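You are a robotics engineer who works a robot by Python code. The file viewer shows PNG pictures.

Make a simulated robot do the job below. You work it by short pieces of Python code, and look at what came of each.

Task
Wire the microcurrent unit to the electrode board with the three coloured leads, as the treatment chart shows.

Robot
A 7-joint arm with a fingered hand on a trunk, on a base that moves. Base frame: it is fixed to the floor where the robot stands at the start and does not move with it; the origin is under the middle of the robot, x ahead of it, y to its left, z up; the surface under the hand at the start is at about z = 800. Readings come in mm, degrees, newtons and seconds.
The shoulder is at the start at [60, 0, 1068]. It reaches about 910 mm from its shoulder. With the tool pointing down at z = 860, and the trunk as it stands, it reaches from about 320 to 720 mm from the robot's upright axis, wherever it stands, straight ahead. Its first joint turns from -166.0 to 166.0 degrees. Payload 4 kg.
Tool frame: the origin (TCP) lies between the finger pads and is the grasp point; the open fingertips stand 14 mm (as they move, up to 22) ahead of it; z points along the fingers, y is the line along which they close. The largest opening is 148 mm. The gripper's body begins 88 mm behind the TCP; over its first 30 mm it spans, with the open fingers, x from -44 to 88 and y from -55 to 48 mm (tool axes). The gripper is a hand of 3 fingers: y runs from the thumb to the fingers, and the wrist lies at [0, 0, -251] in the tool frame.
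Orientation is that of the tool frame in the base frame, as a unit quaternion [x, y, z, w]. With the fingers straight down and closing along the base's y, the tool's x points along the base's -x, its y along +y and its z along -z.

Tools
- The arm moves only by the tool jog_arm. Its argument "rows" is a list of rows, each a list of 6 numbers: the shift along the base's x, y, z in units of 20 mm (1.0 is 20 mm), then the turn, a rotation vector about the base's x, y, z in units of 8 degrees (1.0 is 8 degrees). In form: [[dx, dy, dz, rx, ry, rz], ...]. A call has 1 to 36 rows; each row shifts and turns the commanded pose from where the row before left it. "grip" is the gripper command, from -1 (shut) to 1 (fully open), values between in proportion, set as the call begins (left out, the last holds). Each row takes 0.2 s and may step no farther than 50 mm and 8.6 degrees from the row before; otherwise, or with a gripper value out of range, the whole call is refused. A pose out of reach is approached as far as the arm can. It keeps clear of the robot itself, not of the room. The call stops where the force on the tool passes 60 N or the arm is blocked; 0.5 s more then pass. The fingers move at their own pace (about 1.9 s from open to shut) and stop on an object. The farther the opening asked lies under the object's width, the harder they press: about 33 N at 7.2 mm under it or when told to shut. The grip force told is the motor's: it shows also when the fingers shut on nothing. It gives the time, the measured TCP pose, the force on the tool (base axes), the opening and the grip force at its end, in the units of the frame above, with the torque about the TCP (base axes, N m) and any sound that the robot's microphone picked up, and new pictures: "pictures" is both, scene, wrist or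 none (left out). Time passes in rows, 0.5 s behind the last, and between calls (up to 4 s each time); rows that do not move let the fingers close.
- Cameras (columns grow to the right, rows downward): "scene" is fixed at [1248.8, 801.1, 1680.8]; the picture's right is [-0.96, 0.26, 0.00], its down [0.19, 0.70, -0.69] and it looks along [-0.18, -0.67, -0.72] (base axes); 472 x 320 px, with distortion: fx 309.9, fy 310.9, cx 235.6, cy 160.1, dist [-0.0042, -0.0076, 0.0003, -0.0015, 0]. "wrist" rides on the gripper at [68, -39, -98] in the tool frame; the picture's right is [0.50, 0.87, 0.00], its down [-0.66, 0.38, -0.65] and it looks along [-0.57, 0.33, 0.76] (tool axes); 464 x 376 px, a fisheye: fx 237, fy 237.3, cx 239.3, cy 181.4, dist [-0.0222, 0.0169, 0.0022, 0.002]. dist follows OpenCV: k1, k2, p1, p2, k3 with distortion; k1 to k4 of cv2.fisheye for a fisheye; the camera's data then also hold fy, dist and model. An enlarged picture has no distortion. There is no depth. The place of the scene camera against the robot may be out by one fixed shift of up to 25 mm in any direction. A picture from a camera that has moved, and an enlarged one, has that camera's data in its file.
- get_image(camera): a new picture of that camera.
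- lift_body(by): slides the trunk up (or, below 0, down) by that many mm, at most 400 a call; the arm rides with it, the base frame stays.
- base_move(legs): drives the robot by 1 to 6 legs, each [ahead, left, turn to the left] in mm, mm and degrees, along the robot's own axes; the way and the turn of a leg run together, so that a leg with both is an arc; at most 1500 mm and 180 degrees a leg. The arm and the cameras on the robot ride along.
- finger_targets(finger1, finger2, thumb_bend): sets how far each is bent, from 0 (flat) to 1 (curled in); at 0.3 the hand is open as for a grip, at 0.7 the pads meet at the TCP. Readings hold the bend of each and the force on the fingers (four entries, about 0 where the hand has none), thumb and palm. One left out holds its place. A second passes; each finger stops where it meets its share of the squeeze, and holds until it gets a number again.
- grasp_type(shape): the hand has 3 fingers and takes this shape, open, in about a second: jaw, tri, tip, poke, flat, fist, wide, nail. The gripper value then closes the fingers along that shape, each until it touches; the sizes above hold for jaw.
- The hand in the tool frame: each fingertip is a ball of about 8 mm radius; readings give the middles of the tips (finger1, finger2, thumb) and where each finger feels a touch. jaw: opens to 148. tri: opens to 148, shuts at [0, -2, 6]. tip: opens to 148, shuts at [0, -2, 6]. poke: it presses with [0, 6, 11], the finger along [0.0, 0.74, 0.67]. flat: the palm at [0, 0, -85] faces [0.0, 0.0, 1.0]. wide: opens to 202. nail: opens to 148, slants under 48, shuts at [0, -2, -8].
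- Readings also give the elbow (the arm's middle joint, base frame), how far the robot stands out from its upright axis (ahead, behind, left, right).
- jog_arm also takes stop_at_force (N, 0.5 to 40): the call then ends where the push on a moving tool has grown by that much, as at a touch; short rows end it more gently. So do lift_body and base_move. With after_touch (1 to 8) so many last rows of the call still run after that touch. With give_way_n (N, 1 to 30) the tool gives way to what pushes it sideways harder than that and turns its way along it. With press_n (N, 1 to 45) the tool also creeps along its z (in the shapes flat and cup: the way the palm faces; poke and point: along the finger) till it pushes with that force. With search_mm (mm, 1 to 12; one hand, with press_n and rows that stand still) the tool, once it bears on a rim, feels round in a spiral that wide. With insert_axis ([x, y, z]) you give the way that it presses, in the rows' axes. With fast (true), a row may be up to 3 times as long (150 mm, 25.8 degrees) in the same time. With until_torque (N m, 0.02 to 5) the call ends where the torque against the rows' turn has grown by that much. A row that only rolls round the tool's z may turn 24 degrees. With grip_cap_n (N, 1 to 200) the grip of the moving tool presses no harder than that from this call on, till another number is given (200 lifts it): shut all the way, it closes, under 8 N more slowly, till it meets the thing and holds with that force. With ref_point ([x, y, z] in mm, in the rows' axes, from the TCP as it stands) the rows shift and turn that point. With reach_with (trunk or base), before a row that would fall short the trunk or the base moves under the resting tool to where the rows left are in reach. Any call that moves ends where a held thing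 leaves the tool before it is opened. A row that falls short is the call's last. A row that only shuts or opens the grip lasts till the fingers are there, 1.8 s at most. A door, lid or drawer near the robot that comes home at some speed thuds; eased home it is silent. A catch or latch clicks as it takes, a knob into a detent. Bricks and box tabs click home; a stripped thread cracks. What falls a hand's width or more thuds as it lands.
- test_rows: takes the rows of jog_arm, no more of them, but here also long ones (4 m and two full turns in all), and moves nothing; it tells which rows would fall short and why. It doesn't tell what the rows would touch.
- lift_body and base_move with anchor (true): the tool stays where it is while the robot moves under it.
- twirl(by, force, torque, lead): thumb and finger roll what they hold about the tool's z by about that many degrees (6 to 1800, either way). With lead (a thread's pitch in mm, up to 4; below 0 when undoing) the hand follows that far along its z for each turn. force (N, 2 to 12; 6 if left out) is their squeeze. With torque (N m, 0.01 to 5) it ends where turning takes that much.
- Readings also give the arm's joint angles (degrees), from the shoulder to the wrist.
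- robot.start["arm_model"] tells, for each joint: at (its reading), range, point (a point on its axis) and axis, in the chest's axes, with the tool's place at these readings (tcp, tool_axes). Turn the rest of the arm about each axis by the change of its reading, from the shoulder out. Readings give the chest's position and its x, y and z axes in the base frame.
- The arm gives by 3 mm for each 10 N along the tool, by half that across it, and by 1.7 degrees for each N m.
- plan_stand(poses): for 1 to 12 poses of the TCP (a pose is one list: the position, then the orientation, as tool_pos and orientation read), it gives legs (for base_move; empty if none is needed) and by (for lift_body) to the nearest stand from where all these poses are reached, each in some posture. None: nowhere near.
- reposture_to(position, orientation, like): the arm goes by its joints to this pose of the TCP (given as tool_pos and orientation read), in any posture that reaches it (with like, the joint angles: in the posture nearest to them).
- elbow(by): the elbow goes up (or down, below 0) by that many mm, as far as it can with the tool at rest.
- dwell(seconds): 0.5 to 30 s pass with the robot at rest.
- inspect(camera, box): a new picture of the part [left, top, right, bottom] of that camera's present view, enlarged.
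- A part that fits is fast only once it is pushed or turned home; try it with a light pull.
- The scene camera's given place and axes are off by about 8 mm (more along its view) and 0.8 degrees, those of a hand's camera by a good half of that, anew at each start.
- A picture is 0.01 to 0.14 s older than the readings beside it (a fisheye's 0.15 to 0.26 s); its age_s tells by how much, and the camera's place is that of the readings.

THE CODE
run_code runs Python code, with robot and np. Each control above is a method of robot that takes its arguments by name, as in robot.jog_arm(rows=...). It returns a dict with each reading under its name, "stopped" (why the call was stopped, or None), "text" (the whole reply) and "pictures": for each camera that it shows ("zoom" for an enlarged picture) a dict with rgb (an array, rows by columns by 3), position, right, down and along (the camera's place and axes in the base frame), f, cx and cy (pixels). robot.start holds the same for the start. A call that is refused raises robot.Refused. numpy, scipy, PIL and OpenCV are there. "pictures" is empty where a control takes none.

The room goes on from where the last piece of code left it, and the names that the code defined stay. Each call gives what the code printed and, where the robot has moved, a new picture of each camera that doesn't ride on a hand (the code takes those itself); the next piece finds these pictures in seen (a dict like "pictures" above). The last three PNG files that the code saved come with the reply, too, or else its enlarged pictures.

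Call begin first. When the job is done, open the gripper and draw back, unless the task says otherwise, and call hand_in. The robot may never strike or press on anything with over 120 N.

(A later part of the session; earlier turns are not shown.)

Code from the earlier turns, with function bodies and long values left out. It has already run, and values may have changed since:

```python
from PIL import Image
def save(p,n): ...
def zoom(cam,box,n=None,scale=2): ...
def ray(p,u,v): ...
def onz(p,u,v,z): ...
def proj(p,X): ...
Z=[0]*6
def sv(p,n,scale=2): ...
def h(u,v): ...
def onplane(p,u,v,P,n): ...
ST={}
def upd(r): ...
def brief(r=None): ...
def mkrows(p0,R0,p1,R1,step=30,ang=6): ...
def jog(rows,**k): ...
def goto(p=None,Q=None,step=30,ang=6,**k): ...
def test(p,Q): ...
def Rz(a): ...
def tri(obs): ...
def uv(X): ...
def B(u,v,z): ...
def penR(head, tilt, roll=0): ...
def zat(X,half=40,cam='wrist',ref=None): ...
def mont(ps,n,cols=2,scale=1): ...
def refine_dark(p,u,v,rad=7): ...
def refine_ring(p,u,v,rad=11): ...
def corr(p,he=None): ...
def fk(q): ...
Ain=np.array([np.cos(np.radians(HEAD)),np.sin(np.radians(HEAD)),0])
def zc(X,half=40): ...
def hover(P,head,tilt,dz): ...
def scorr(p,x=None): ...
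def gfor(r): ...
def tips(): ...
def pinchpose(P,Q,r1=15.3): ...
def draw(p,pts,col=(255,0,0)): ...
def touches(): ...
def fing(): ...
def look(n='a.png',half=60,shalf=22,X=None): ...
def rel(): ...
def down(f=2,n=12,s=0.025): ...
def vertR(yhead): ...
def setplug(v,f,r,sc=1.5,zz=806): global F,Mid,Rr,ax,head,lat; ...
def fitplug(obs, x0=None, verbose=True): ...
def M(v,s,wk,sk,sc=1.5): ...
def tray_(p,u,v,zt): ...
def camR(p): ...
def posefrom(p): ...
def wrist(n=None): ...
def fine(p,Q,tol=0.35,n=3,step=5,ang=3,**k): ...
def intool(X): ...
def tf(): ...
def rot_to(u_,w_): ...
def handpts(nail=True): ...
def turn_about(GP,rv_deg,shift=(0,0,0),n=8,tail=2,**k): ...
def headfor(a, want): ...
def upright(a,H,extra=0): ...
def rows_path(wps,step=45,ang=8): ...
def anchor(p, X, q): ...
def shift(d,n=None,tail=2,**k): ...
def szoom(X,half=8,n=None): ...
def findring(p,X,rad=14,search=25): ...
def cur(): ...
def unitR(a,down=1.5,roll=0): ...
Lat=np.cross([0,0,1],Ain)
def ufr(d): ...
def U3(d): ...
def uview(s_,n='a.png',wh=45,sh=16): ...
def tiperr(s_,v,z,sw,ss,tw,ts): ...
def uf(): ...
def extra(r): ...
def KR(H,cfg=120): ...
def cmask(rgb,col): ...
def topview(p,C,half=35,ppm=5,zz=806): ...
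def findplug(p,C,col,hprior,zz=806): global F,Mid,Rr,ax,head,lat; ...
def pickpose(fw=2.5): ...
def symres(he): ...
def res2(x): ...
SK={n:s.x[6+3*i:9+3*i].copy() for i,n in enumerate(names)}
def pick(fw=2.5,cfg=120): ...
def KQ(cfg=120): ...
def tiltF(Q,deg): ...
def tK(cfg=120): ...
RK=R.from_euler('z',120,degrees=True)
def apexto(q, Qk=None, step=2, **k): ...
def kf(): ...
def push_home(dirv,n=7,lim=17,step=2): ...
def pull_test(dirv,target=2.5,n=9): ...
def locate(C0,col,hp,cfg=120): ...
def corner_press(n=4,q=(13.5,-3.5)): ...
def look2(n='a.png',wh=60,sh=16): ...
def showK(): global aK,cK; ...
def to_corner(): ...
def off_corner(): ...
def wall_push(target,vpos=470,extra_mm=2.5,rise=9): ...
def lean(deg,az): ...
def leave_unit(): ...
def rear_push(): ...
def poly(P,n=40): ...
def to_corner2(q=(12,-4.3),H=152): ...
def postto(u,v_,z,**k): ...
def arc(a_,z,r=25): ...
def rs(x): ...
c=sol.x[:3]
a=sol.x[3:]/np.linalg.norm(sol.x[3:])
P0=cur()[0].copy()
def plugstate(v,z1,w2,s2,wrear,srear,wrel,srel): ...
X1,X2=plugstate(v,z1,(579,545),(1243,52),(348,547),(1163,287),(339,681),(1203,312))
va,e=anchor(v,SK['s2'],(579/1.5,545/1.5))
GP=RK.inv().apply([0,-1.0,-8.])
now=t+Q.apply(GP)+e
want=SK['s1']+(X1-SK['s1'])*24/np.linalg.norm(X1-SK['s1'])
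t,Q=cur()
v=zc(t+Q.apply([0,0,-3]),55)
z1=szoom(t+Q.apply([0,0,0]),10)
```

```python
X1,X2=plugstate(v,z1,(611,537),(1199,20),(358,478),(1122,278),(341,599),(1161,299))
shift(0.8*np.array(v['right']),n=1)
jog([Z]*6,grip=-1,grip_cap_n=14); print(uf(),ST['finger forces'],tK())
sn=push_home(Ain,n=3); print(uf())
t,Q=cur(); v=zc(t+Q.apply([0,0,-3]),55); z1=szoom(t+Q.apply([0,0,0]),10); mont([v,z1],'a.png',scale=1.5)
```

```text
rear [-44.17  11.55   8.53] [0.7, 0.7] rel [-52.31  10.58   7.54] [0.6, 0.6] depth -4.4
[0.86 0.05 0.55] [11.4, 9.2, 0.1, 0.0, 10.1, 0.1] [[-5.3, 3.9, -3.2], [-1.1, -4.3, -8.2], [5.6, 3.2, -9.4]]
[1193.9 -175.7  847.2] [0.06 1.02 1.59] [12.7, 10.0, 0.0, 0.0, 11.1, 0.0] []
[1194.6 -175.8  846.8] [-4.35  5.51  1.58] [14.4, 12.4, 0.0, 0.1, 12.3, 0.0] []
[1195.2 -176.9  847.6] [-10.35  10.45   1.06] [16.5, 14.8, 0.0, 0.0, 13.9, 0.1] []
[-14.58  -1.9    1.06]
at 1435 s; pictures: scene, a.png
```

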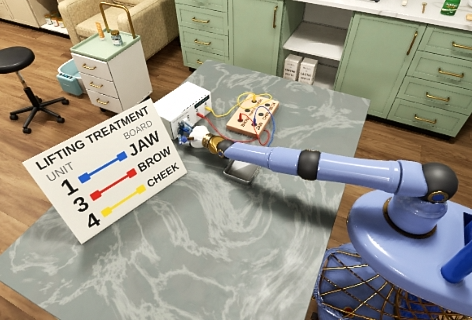

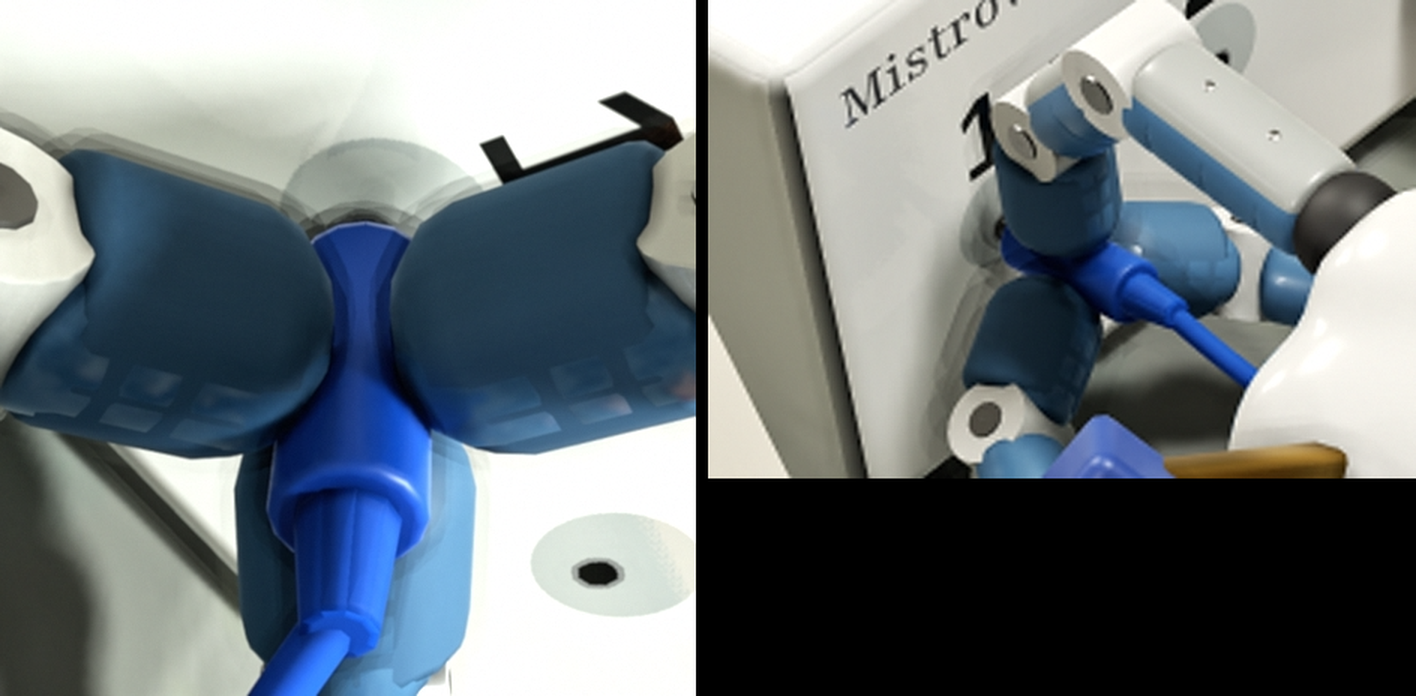

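```python
shift(U3([0,-0.5,0.3]),n=1); print(uf(),extra(ST) if 'text' in ST else '')
sn=push_home(Ain,n=5,lim=19,step=1); print(sn,uf(),ufr(cur()[0]-SK['s1']))
t,Q=cur(); v=zc(t+Q.apply([0,0,-3]),55); z1=szoom(t+Q.apply([0,0,0]),10); mont([v,z1],'a.png',scale=1.5)
```

```text
[-15.55  -0.88   0.88] []
[1195.2 -177.4  847.6] [-9.97 11.82  1.14] [16.6, 13.2, 0.1, 0.1, 14.9, 0.1] []
[1197.6 -178.1  847.1] [-11.07  13.42   0.89] [16.2, 15.0, 0.1, 0.0, 15.6, 0.0] []
[1197.7 -178.9  848.1] [-12.11  14.6    1.05] [16.6, 15.6, 0.0, 0.0, 15.9, 0.1] []
[1197.9 -179.1  848.1] [-12.45  14.87   1.04] [16.6, 15.7, 0.1, 0.0, 15.9, 0.1] []
False [-19.37  -0.89   1.04] [-8.68  0.13  1.12]
at 1440 s; pictures: scene, a.png
```

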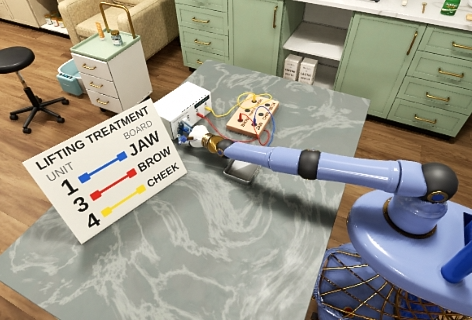

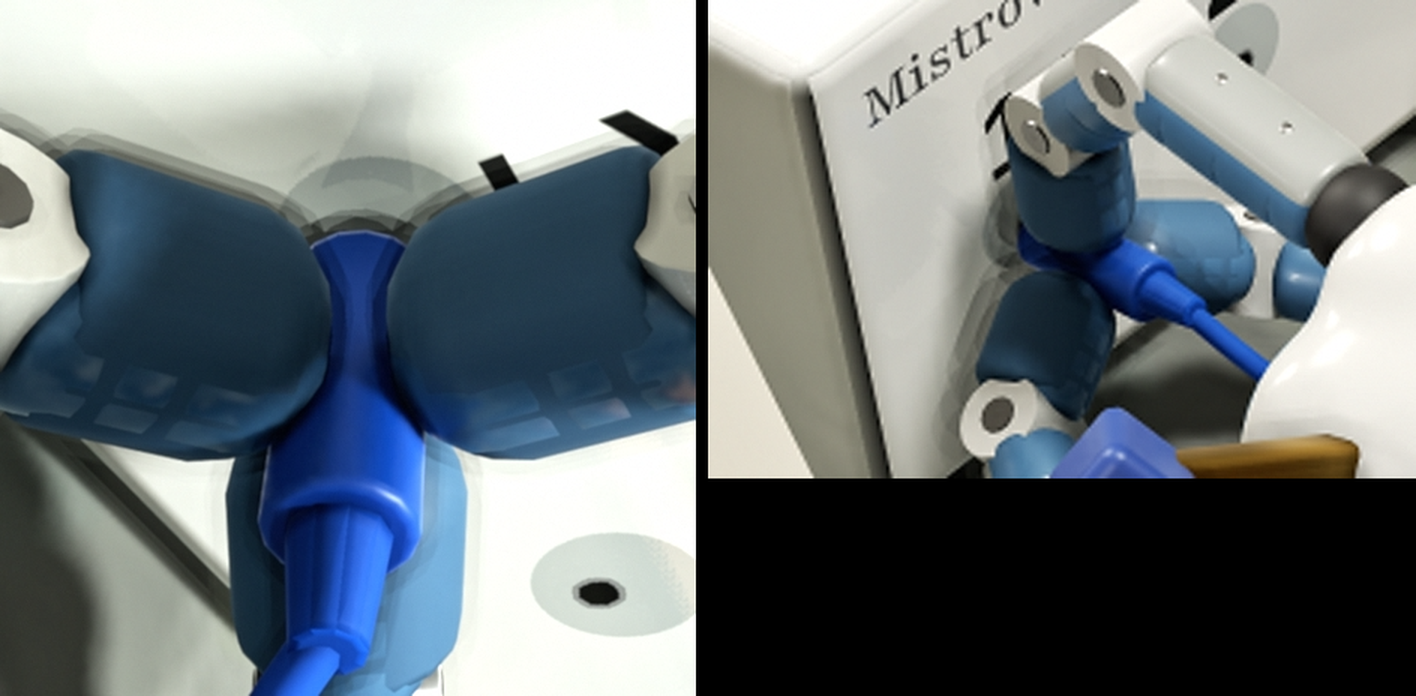

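```python
print(proj(z1,SK['s2'])*1.5+[708,0],proj(v,SK['s2'])*1.5, ST['moment'])
X1,X2=plugstate(v,z1,(599,592),(1244,58),(340,524),(1157,290),(327,652),(1197,314))
s=szoom(SK['s3'],30); mont([draw(s,[SK['s2'],SK['s3'],SK['s4']])],'a.png',cols=1,scale=2)
```

```text
[1238.39   64.09] [593.41 599.56] [-0.14, -0.06, 0.03]
rear [-34.13   3.89   4.07] [0.5, 0.5] rel [-45.2    5.13   5.19] [0.3, 0.3] depth 7.4
at 1440 s; pictures: a.png
```

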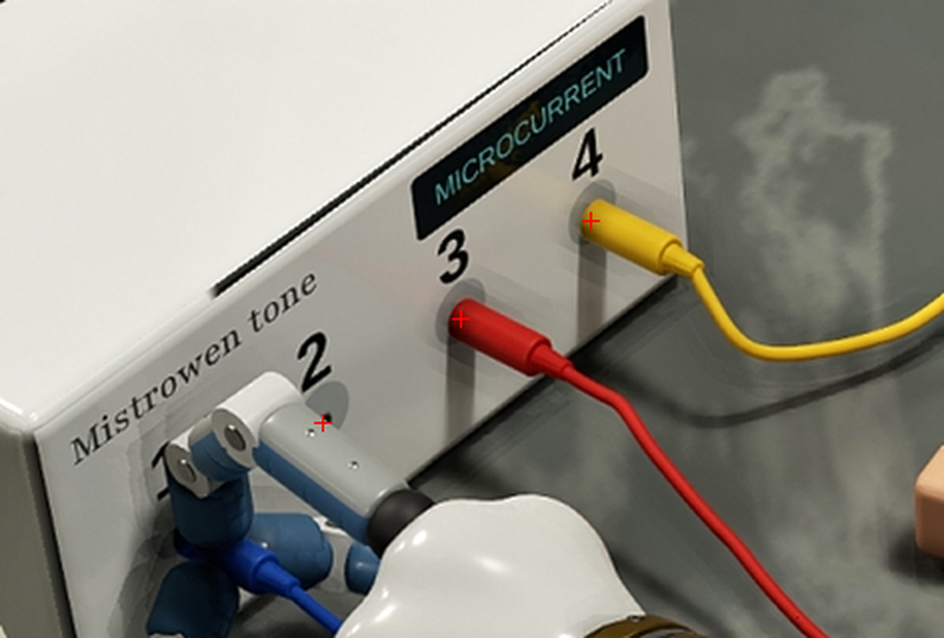

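```python
def um(): return ufr(np.array(ST['moment'])*1000)
for i in range(8):
    shift(-1.5*Ain,n=1); print(uf(),um())
    if uf()[0]>-3: break
jog([Z]*4,grip=gfor(18.5)); print(uf(),um(),ST['finger forces'],ufr(cur()[0]-SK['s1']))
t,Q=cur(); v=zc(t+Q.apply([0,0,-3]),55); z1=szoom(t+Q.apply([0,0,0]),10); mont([v,z1],'a.png',scale=1.5)
```

```text
[-16.39  -0.12   0.97] [   9.1  -120.07   40.  ]
[-10.58   0.96   1.  ] [-18.55 -73.86  30.  ]
[-2.71  1.41  0.8 ] [-24.61 -81.82  10.  ]
[-1.11  0.19 -0.05] [ 14.01   1.89 -10.  ] [0.0, 0.0, 0.0, 0.0, 0.0, 0.0] [-10.    -1.99   0.92]
at 1444 s; pictures: scene, a.png
```

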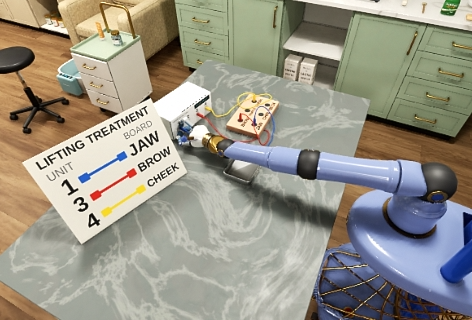

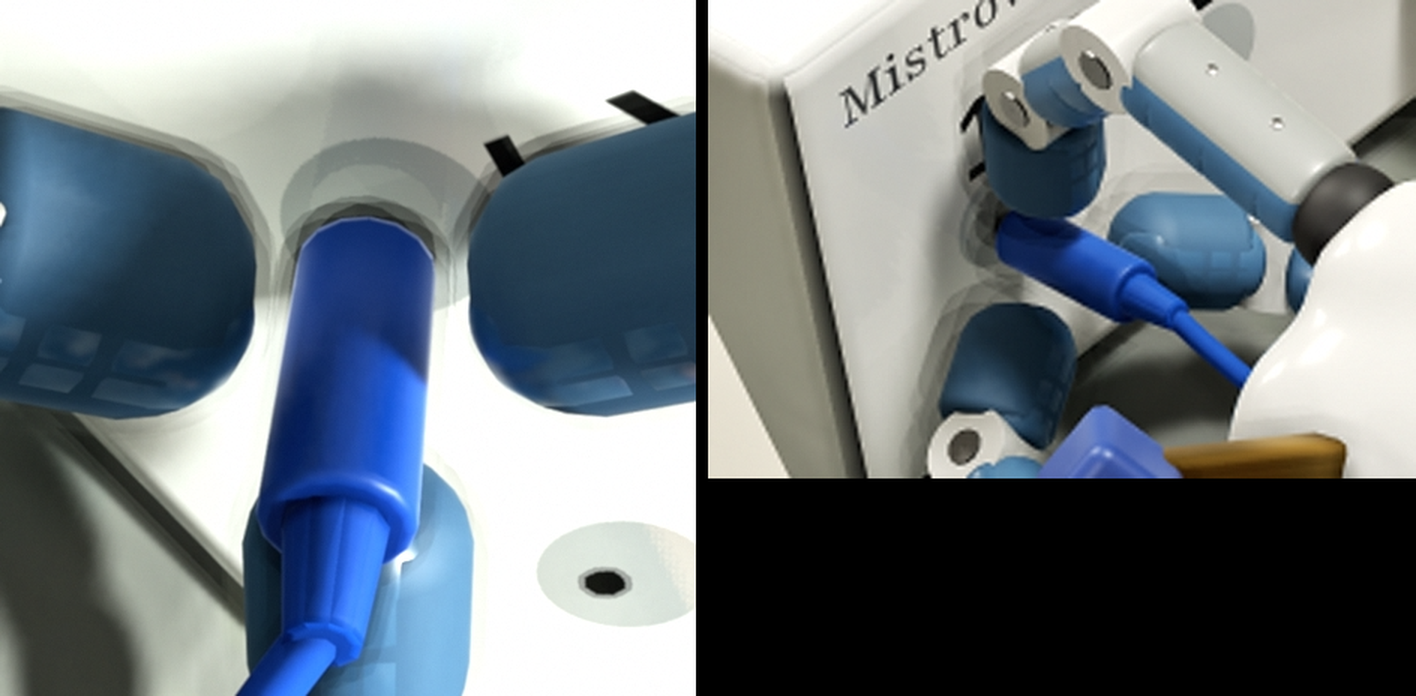

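```python
t,Q=cur(); zt=ufr(Q.apply([0,0,1])); print(zt, uv(t+Q.apply([0,0,-251])))
turn_about(np.array([0,0,-8.]),-3.3*Lat+np.array([0,0,2.0]),shift=U3([-3,0.3,-0.8]),n=5,stop_at_force=3)
t,Q=cur(); print(ufr(Q.apply([0,0,1])),uv(t+Q.apply([0,0,-251])),uv(np.array(ST['elbow'])),uf(),um())
jog([Z]*6,grip=-1,grip_cap_n=14); print(uf(),um(),ST['finger forces'],tK())
t,Q=cur(); v=zc(t+Q.apply([0,0,-3]),55); z1=szoom(B(800,690,850),40); mont([v,z1],'a.png',scale=1.5)
```

```text
[ 0.99 -0.04 -0.15] [783.06 705.47 886.67]
[ 0.99 -0.01 -0.1 ] [776.42 699.95 871.54] [475.84 744.45 983.3 ] [-0.02  0.05 -0.33] [12.12 15.91 10.  ]
[1.32 0.26 0.67] [  1.52 -64.01 -30.  ] [12.4, 9.2, 0.0, 0.1, 10.3, 0.0] [[-5.5, 3.6, -4.1], [-0.2, -6.7, -8.5], [5.0, 3.5, -9.6]]
at 1447 s; pictures: scene, a.png
```

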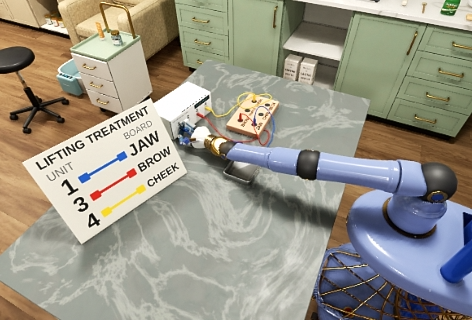

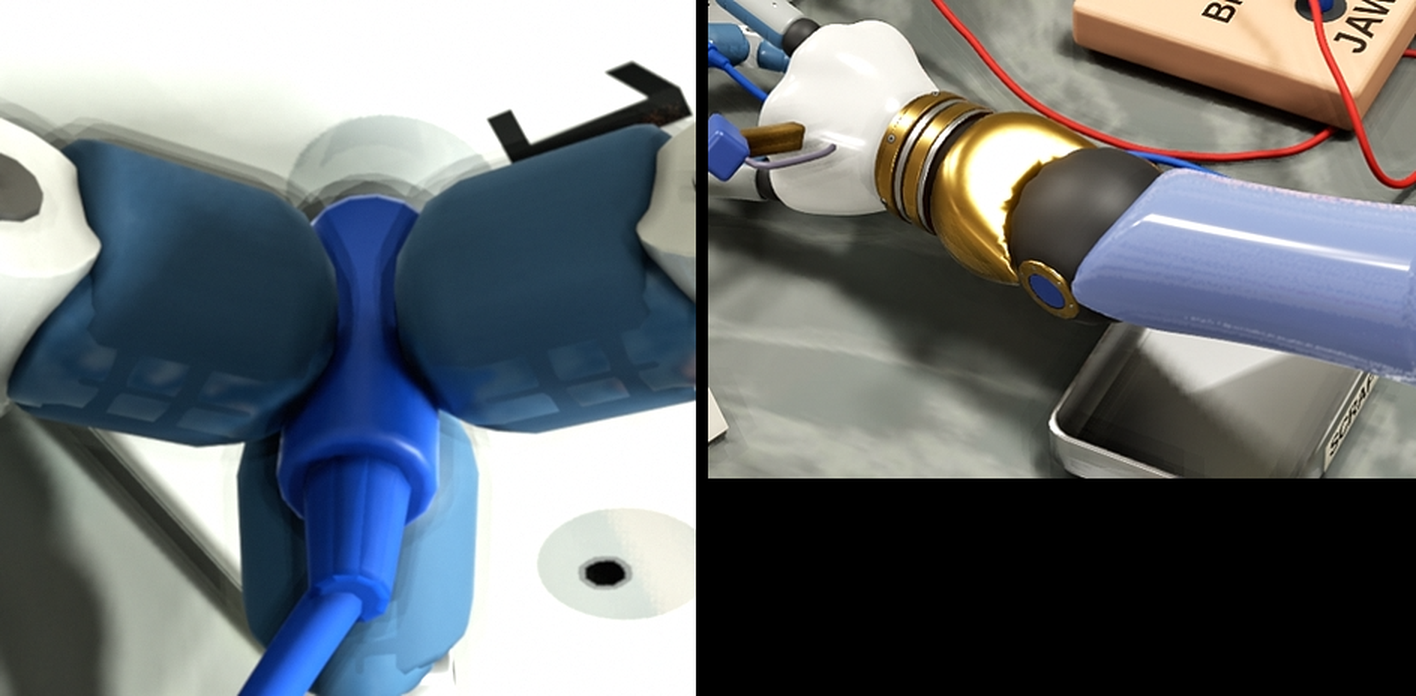

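```python
sn=False
for i in range(14):
    f=uf(); m=um(); ml=m[1]+17*f[2]; mz=m[2]-17*f[1]
    r=shift(U3([1.3,np.clip(-0.005*mz,-0.4,0.4),np.clip(0.007*ml,-0.6,0.6)]),n=1,stop_at_force=10); ex=extra(r)
    print(ufr(cur()[0]-SK['s1']),uf(),um(),round(ml),round(mz),ex)
    if sn: break
    if any('snap' in l or 'click' in l for l in ex): sn=True
    if r['stopped'] or uf()[0]<-21: break
print(sn)
t,Q=cur(); v=zc(t+Q.apply([0,0,-3]),55); z1=szoom(t+Q.apply([0,0,0]),10); mont([v,z1],'a.png',scale=1.5)
```

```text
[-12.11  -0.27  -1.06] [0.15 0.15 2.18] [ 25.38 -82.19 -20.  ] -53 -34 []
[-10.83  -0.46  -0.14] [-3.87 -0.02  3.87] [  3.41 -78.03  20.  ] -45 -23 []
[-11.29   0.62   0.09] [-9.59 -0.54  3.44] [ 33.34 -88.25 -50.  ] -12 20 []
[-10.43  -0.1   -0.11] [-12.3   -1.88   2.72] [ 33.34 -88.25 -10.  ] -30 -41 []
[-8.33  0.34  0.17] [-9.13 -0.27  3.29] [ -6.44 -57.95  10.  ] -42 22 []
[-6.73  0.38 -0.04] [-8.67 -0.36  4.07] [  15.16 -112.12  -30.  ] -2 15 ['heard: snap']
[-5.72  0.73 -0.79] [-14.19  -2.     3.27] [  5.31 -92.04   0.  ] -43 -24 []
True
at 1453 s; pictures: scene, a.png
```

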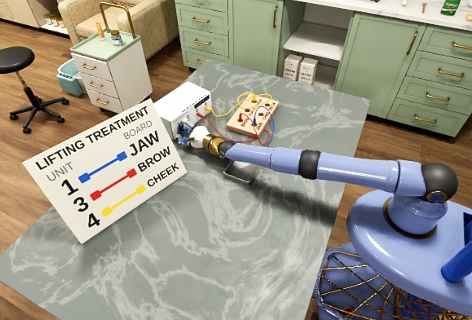

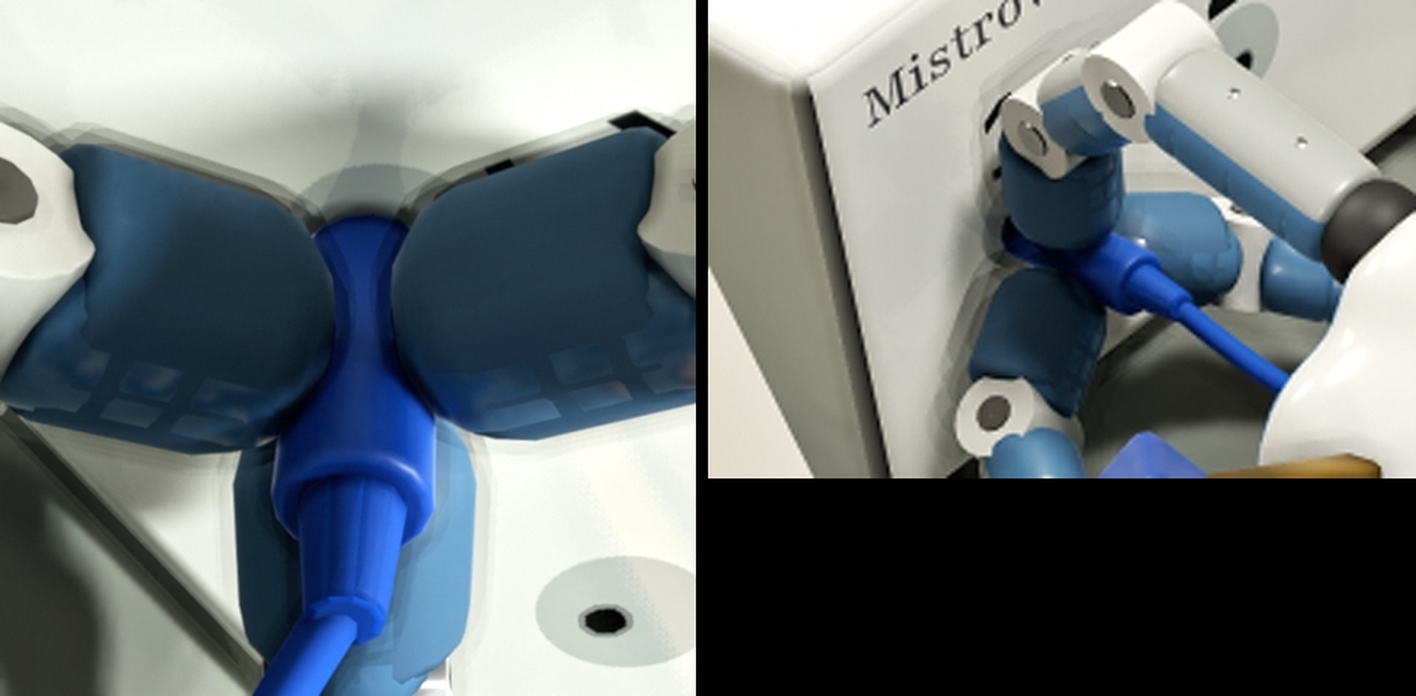

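```python
pull_test(Ain,n=14)
jog([Z]*4,grip=gfor(18.5)); turn_about(np.array([0,0,-8.]),3*Lat,shift=U3([-4,0,1]),n=4,stop_at_force=3); print(uf(),ST['finger forces'])
leave_unit(); print(uf(),ST['finger forces'],uv(cur()[0]))
v=zc(SK['s2'],120); z1=szoom(B(900,560,850),60); mont([v,z1],'a.png',scale=1.5)
```

```text
pull 4.9 [1198.8 -180.3  845.7] []
[-0.29 -0.15  0.07] [0.0, 0.0, 0.0, 0.0, 0.1, 0.0]
[0.02 0.22 0.05]
[-0.55  0.32 -0.08] [0.1, 0.1, 0.0, 0.0, 0.0, 0.0]
[-0.42 -0.56 -0.3 ] [0.0, 0.1, 0.0, 0.0, 0.0, 0.0] [958.23 657.02 918.82]
at 1468 s; pictures: scene, a.png
```

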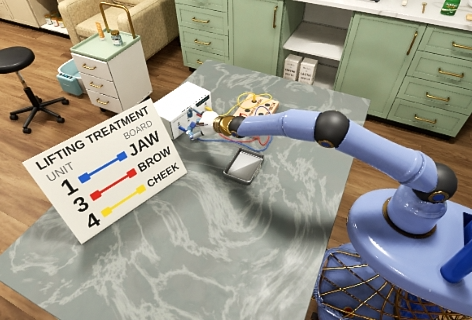

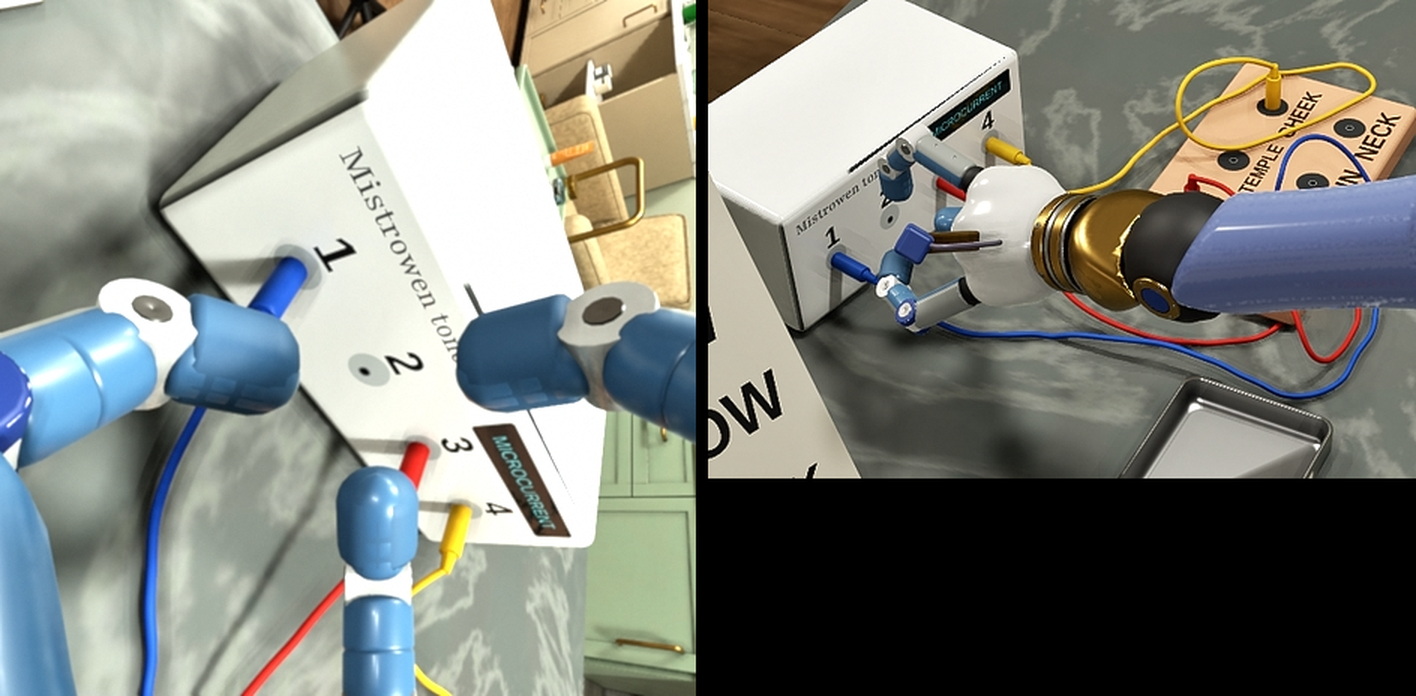

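```python
goto(B(850,690,1000),penR(-50,45,240),step=12,ang=4,stop_at_force=4)
goto(B(600,820,1030),penR(-41,10,240),step=15,ang=4,stop_at_force=4); jog([Z]*6,grip=1,grip_cap_n=200); print(uv(cur()[0]),uf(),ST['grip_width'])
za=szoom(SK['s2']+0.5*(SK['s3']-SK['s2']),27); zb=szoom(B(800,410,840),30); zc_=szoom(B(870,520,830),68); zd=zoom('scene',[25,90,265,253])
mont([za,zb,zc_,zd],'a.png',scale=1.5)
```

```text
[ 600.88  821.53 1030.36] [-0.08 -0.03 -0.02] 147.4
at 1489 s; pictures: scene, a.png
```

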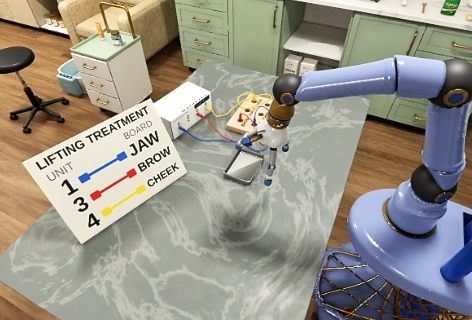

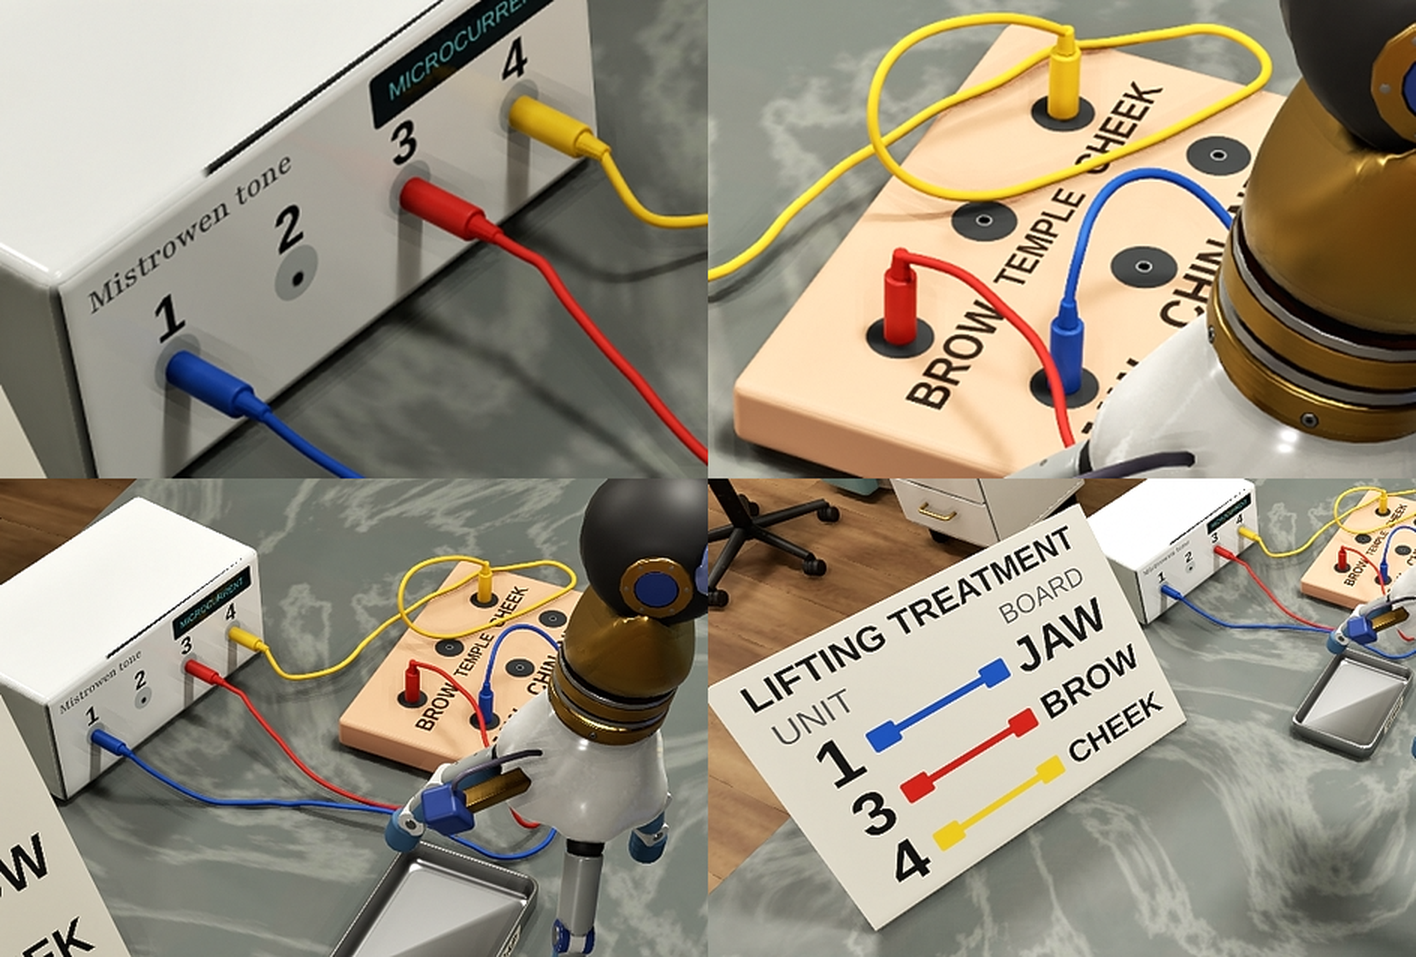

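```python
goto(B(520,640,1030),None,step=15,stop_at_force=4); upd(robot.dwell(seconds=3)); print(uv(cur()[0]),uf(),extra(ST))
zb=szoom(B(800,410,840),26); za=szoom(SK['s2']+0.5*(SK['s3']-SK['s2']),27)
now=robot.get_image(camera='scene')['pictures']['scene']; st=robot.start['pictures']['scene']
crop=lambda p: np.array(Image.fromarray(np.asarray(p['rgb']).astype(np.uint8)[60:220,110:346]).resize((472,320),Image.LANCZOS))
mont([draw(zb,[SK[k]+[0,0,h_] for k in ('jaw','brow','cheek') for h_ in (28,38)],(0,255,0)),draw(za,[SK[k]-h_*Ain for k in ('s1','s3','s4') for h_ in (28,38)],(0,255,0)),crop(st),crop(now)],'a.png',scale=1.5)
```

```text
[ 520.24  640.25 1029.2 ] [ 0.14  0.07 -0.02] []
at 1500 s; pictures: scene, a.png
```

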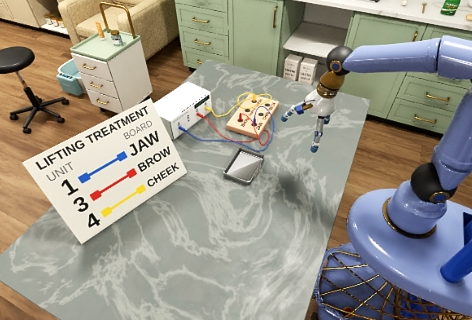

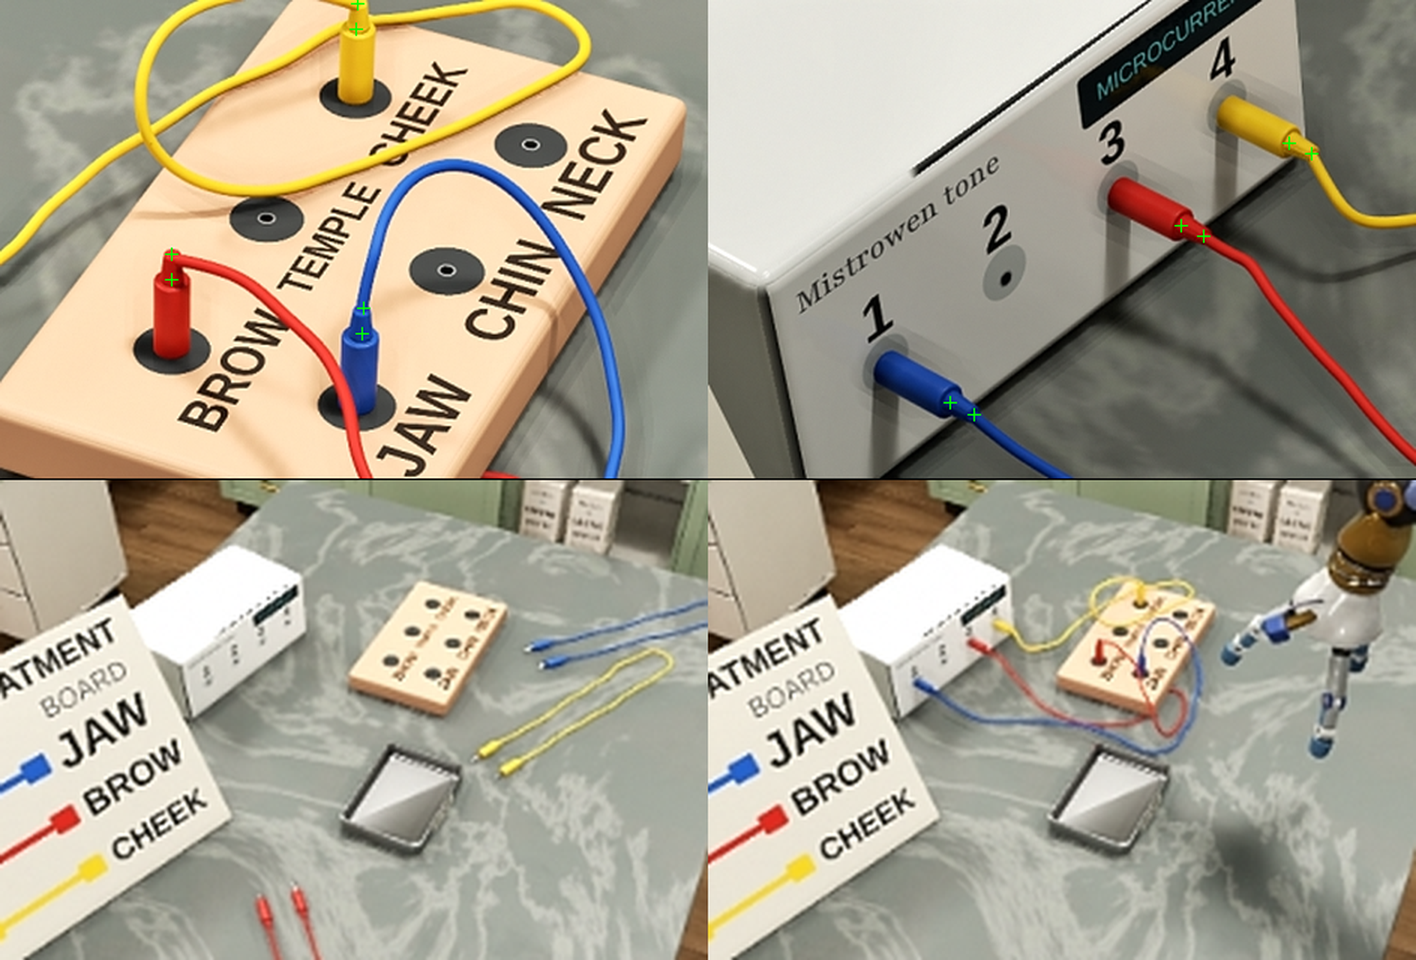

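Request:
hand_in()

```text
Handed in.
```

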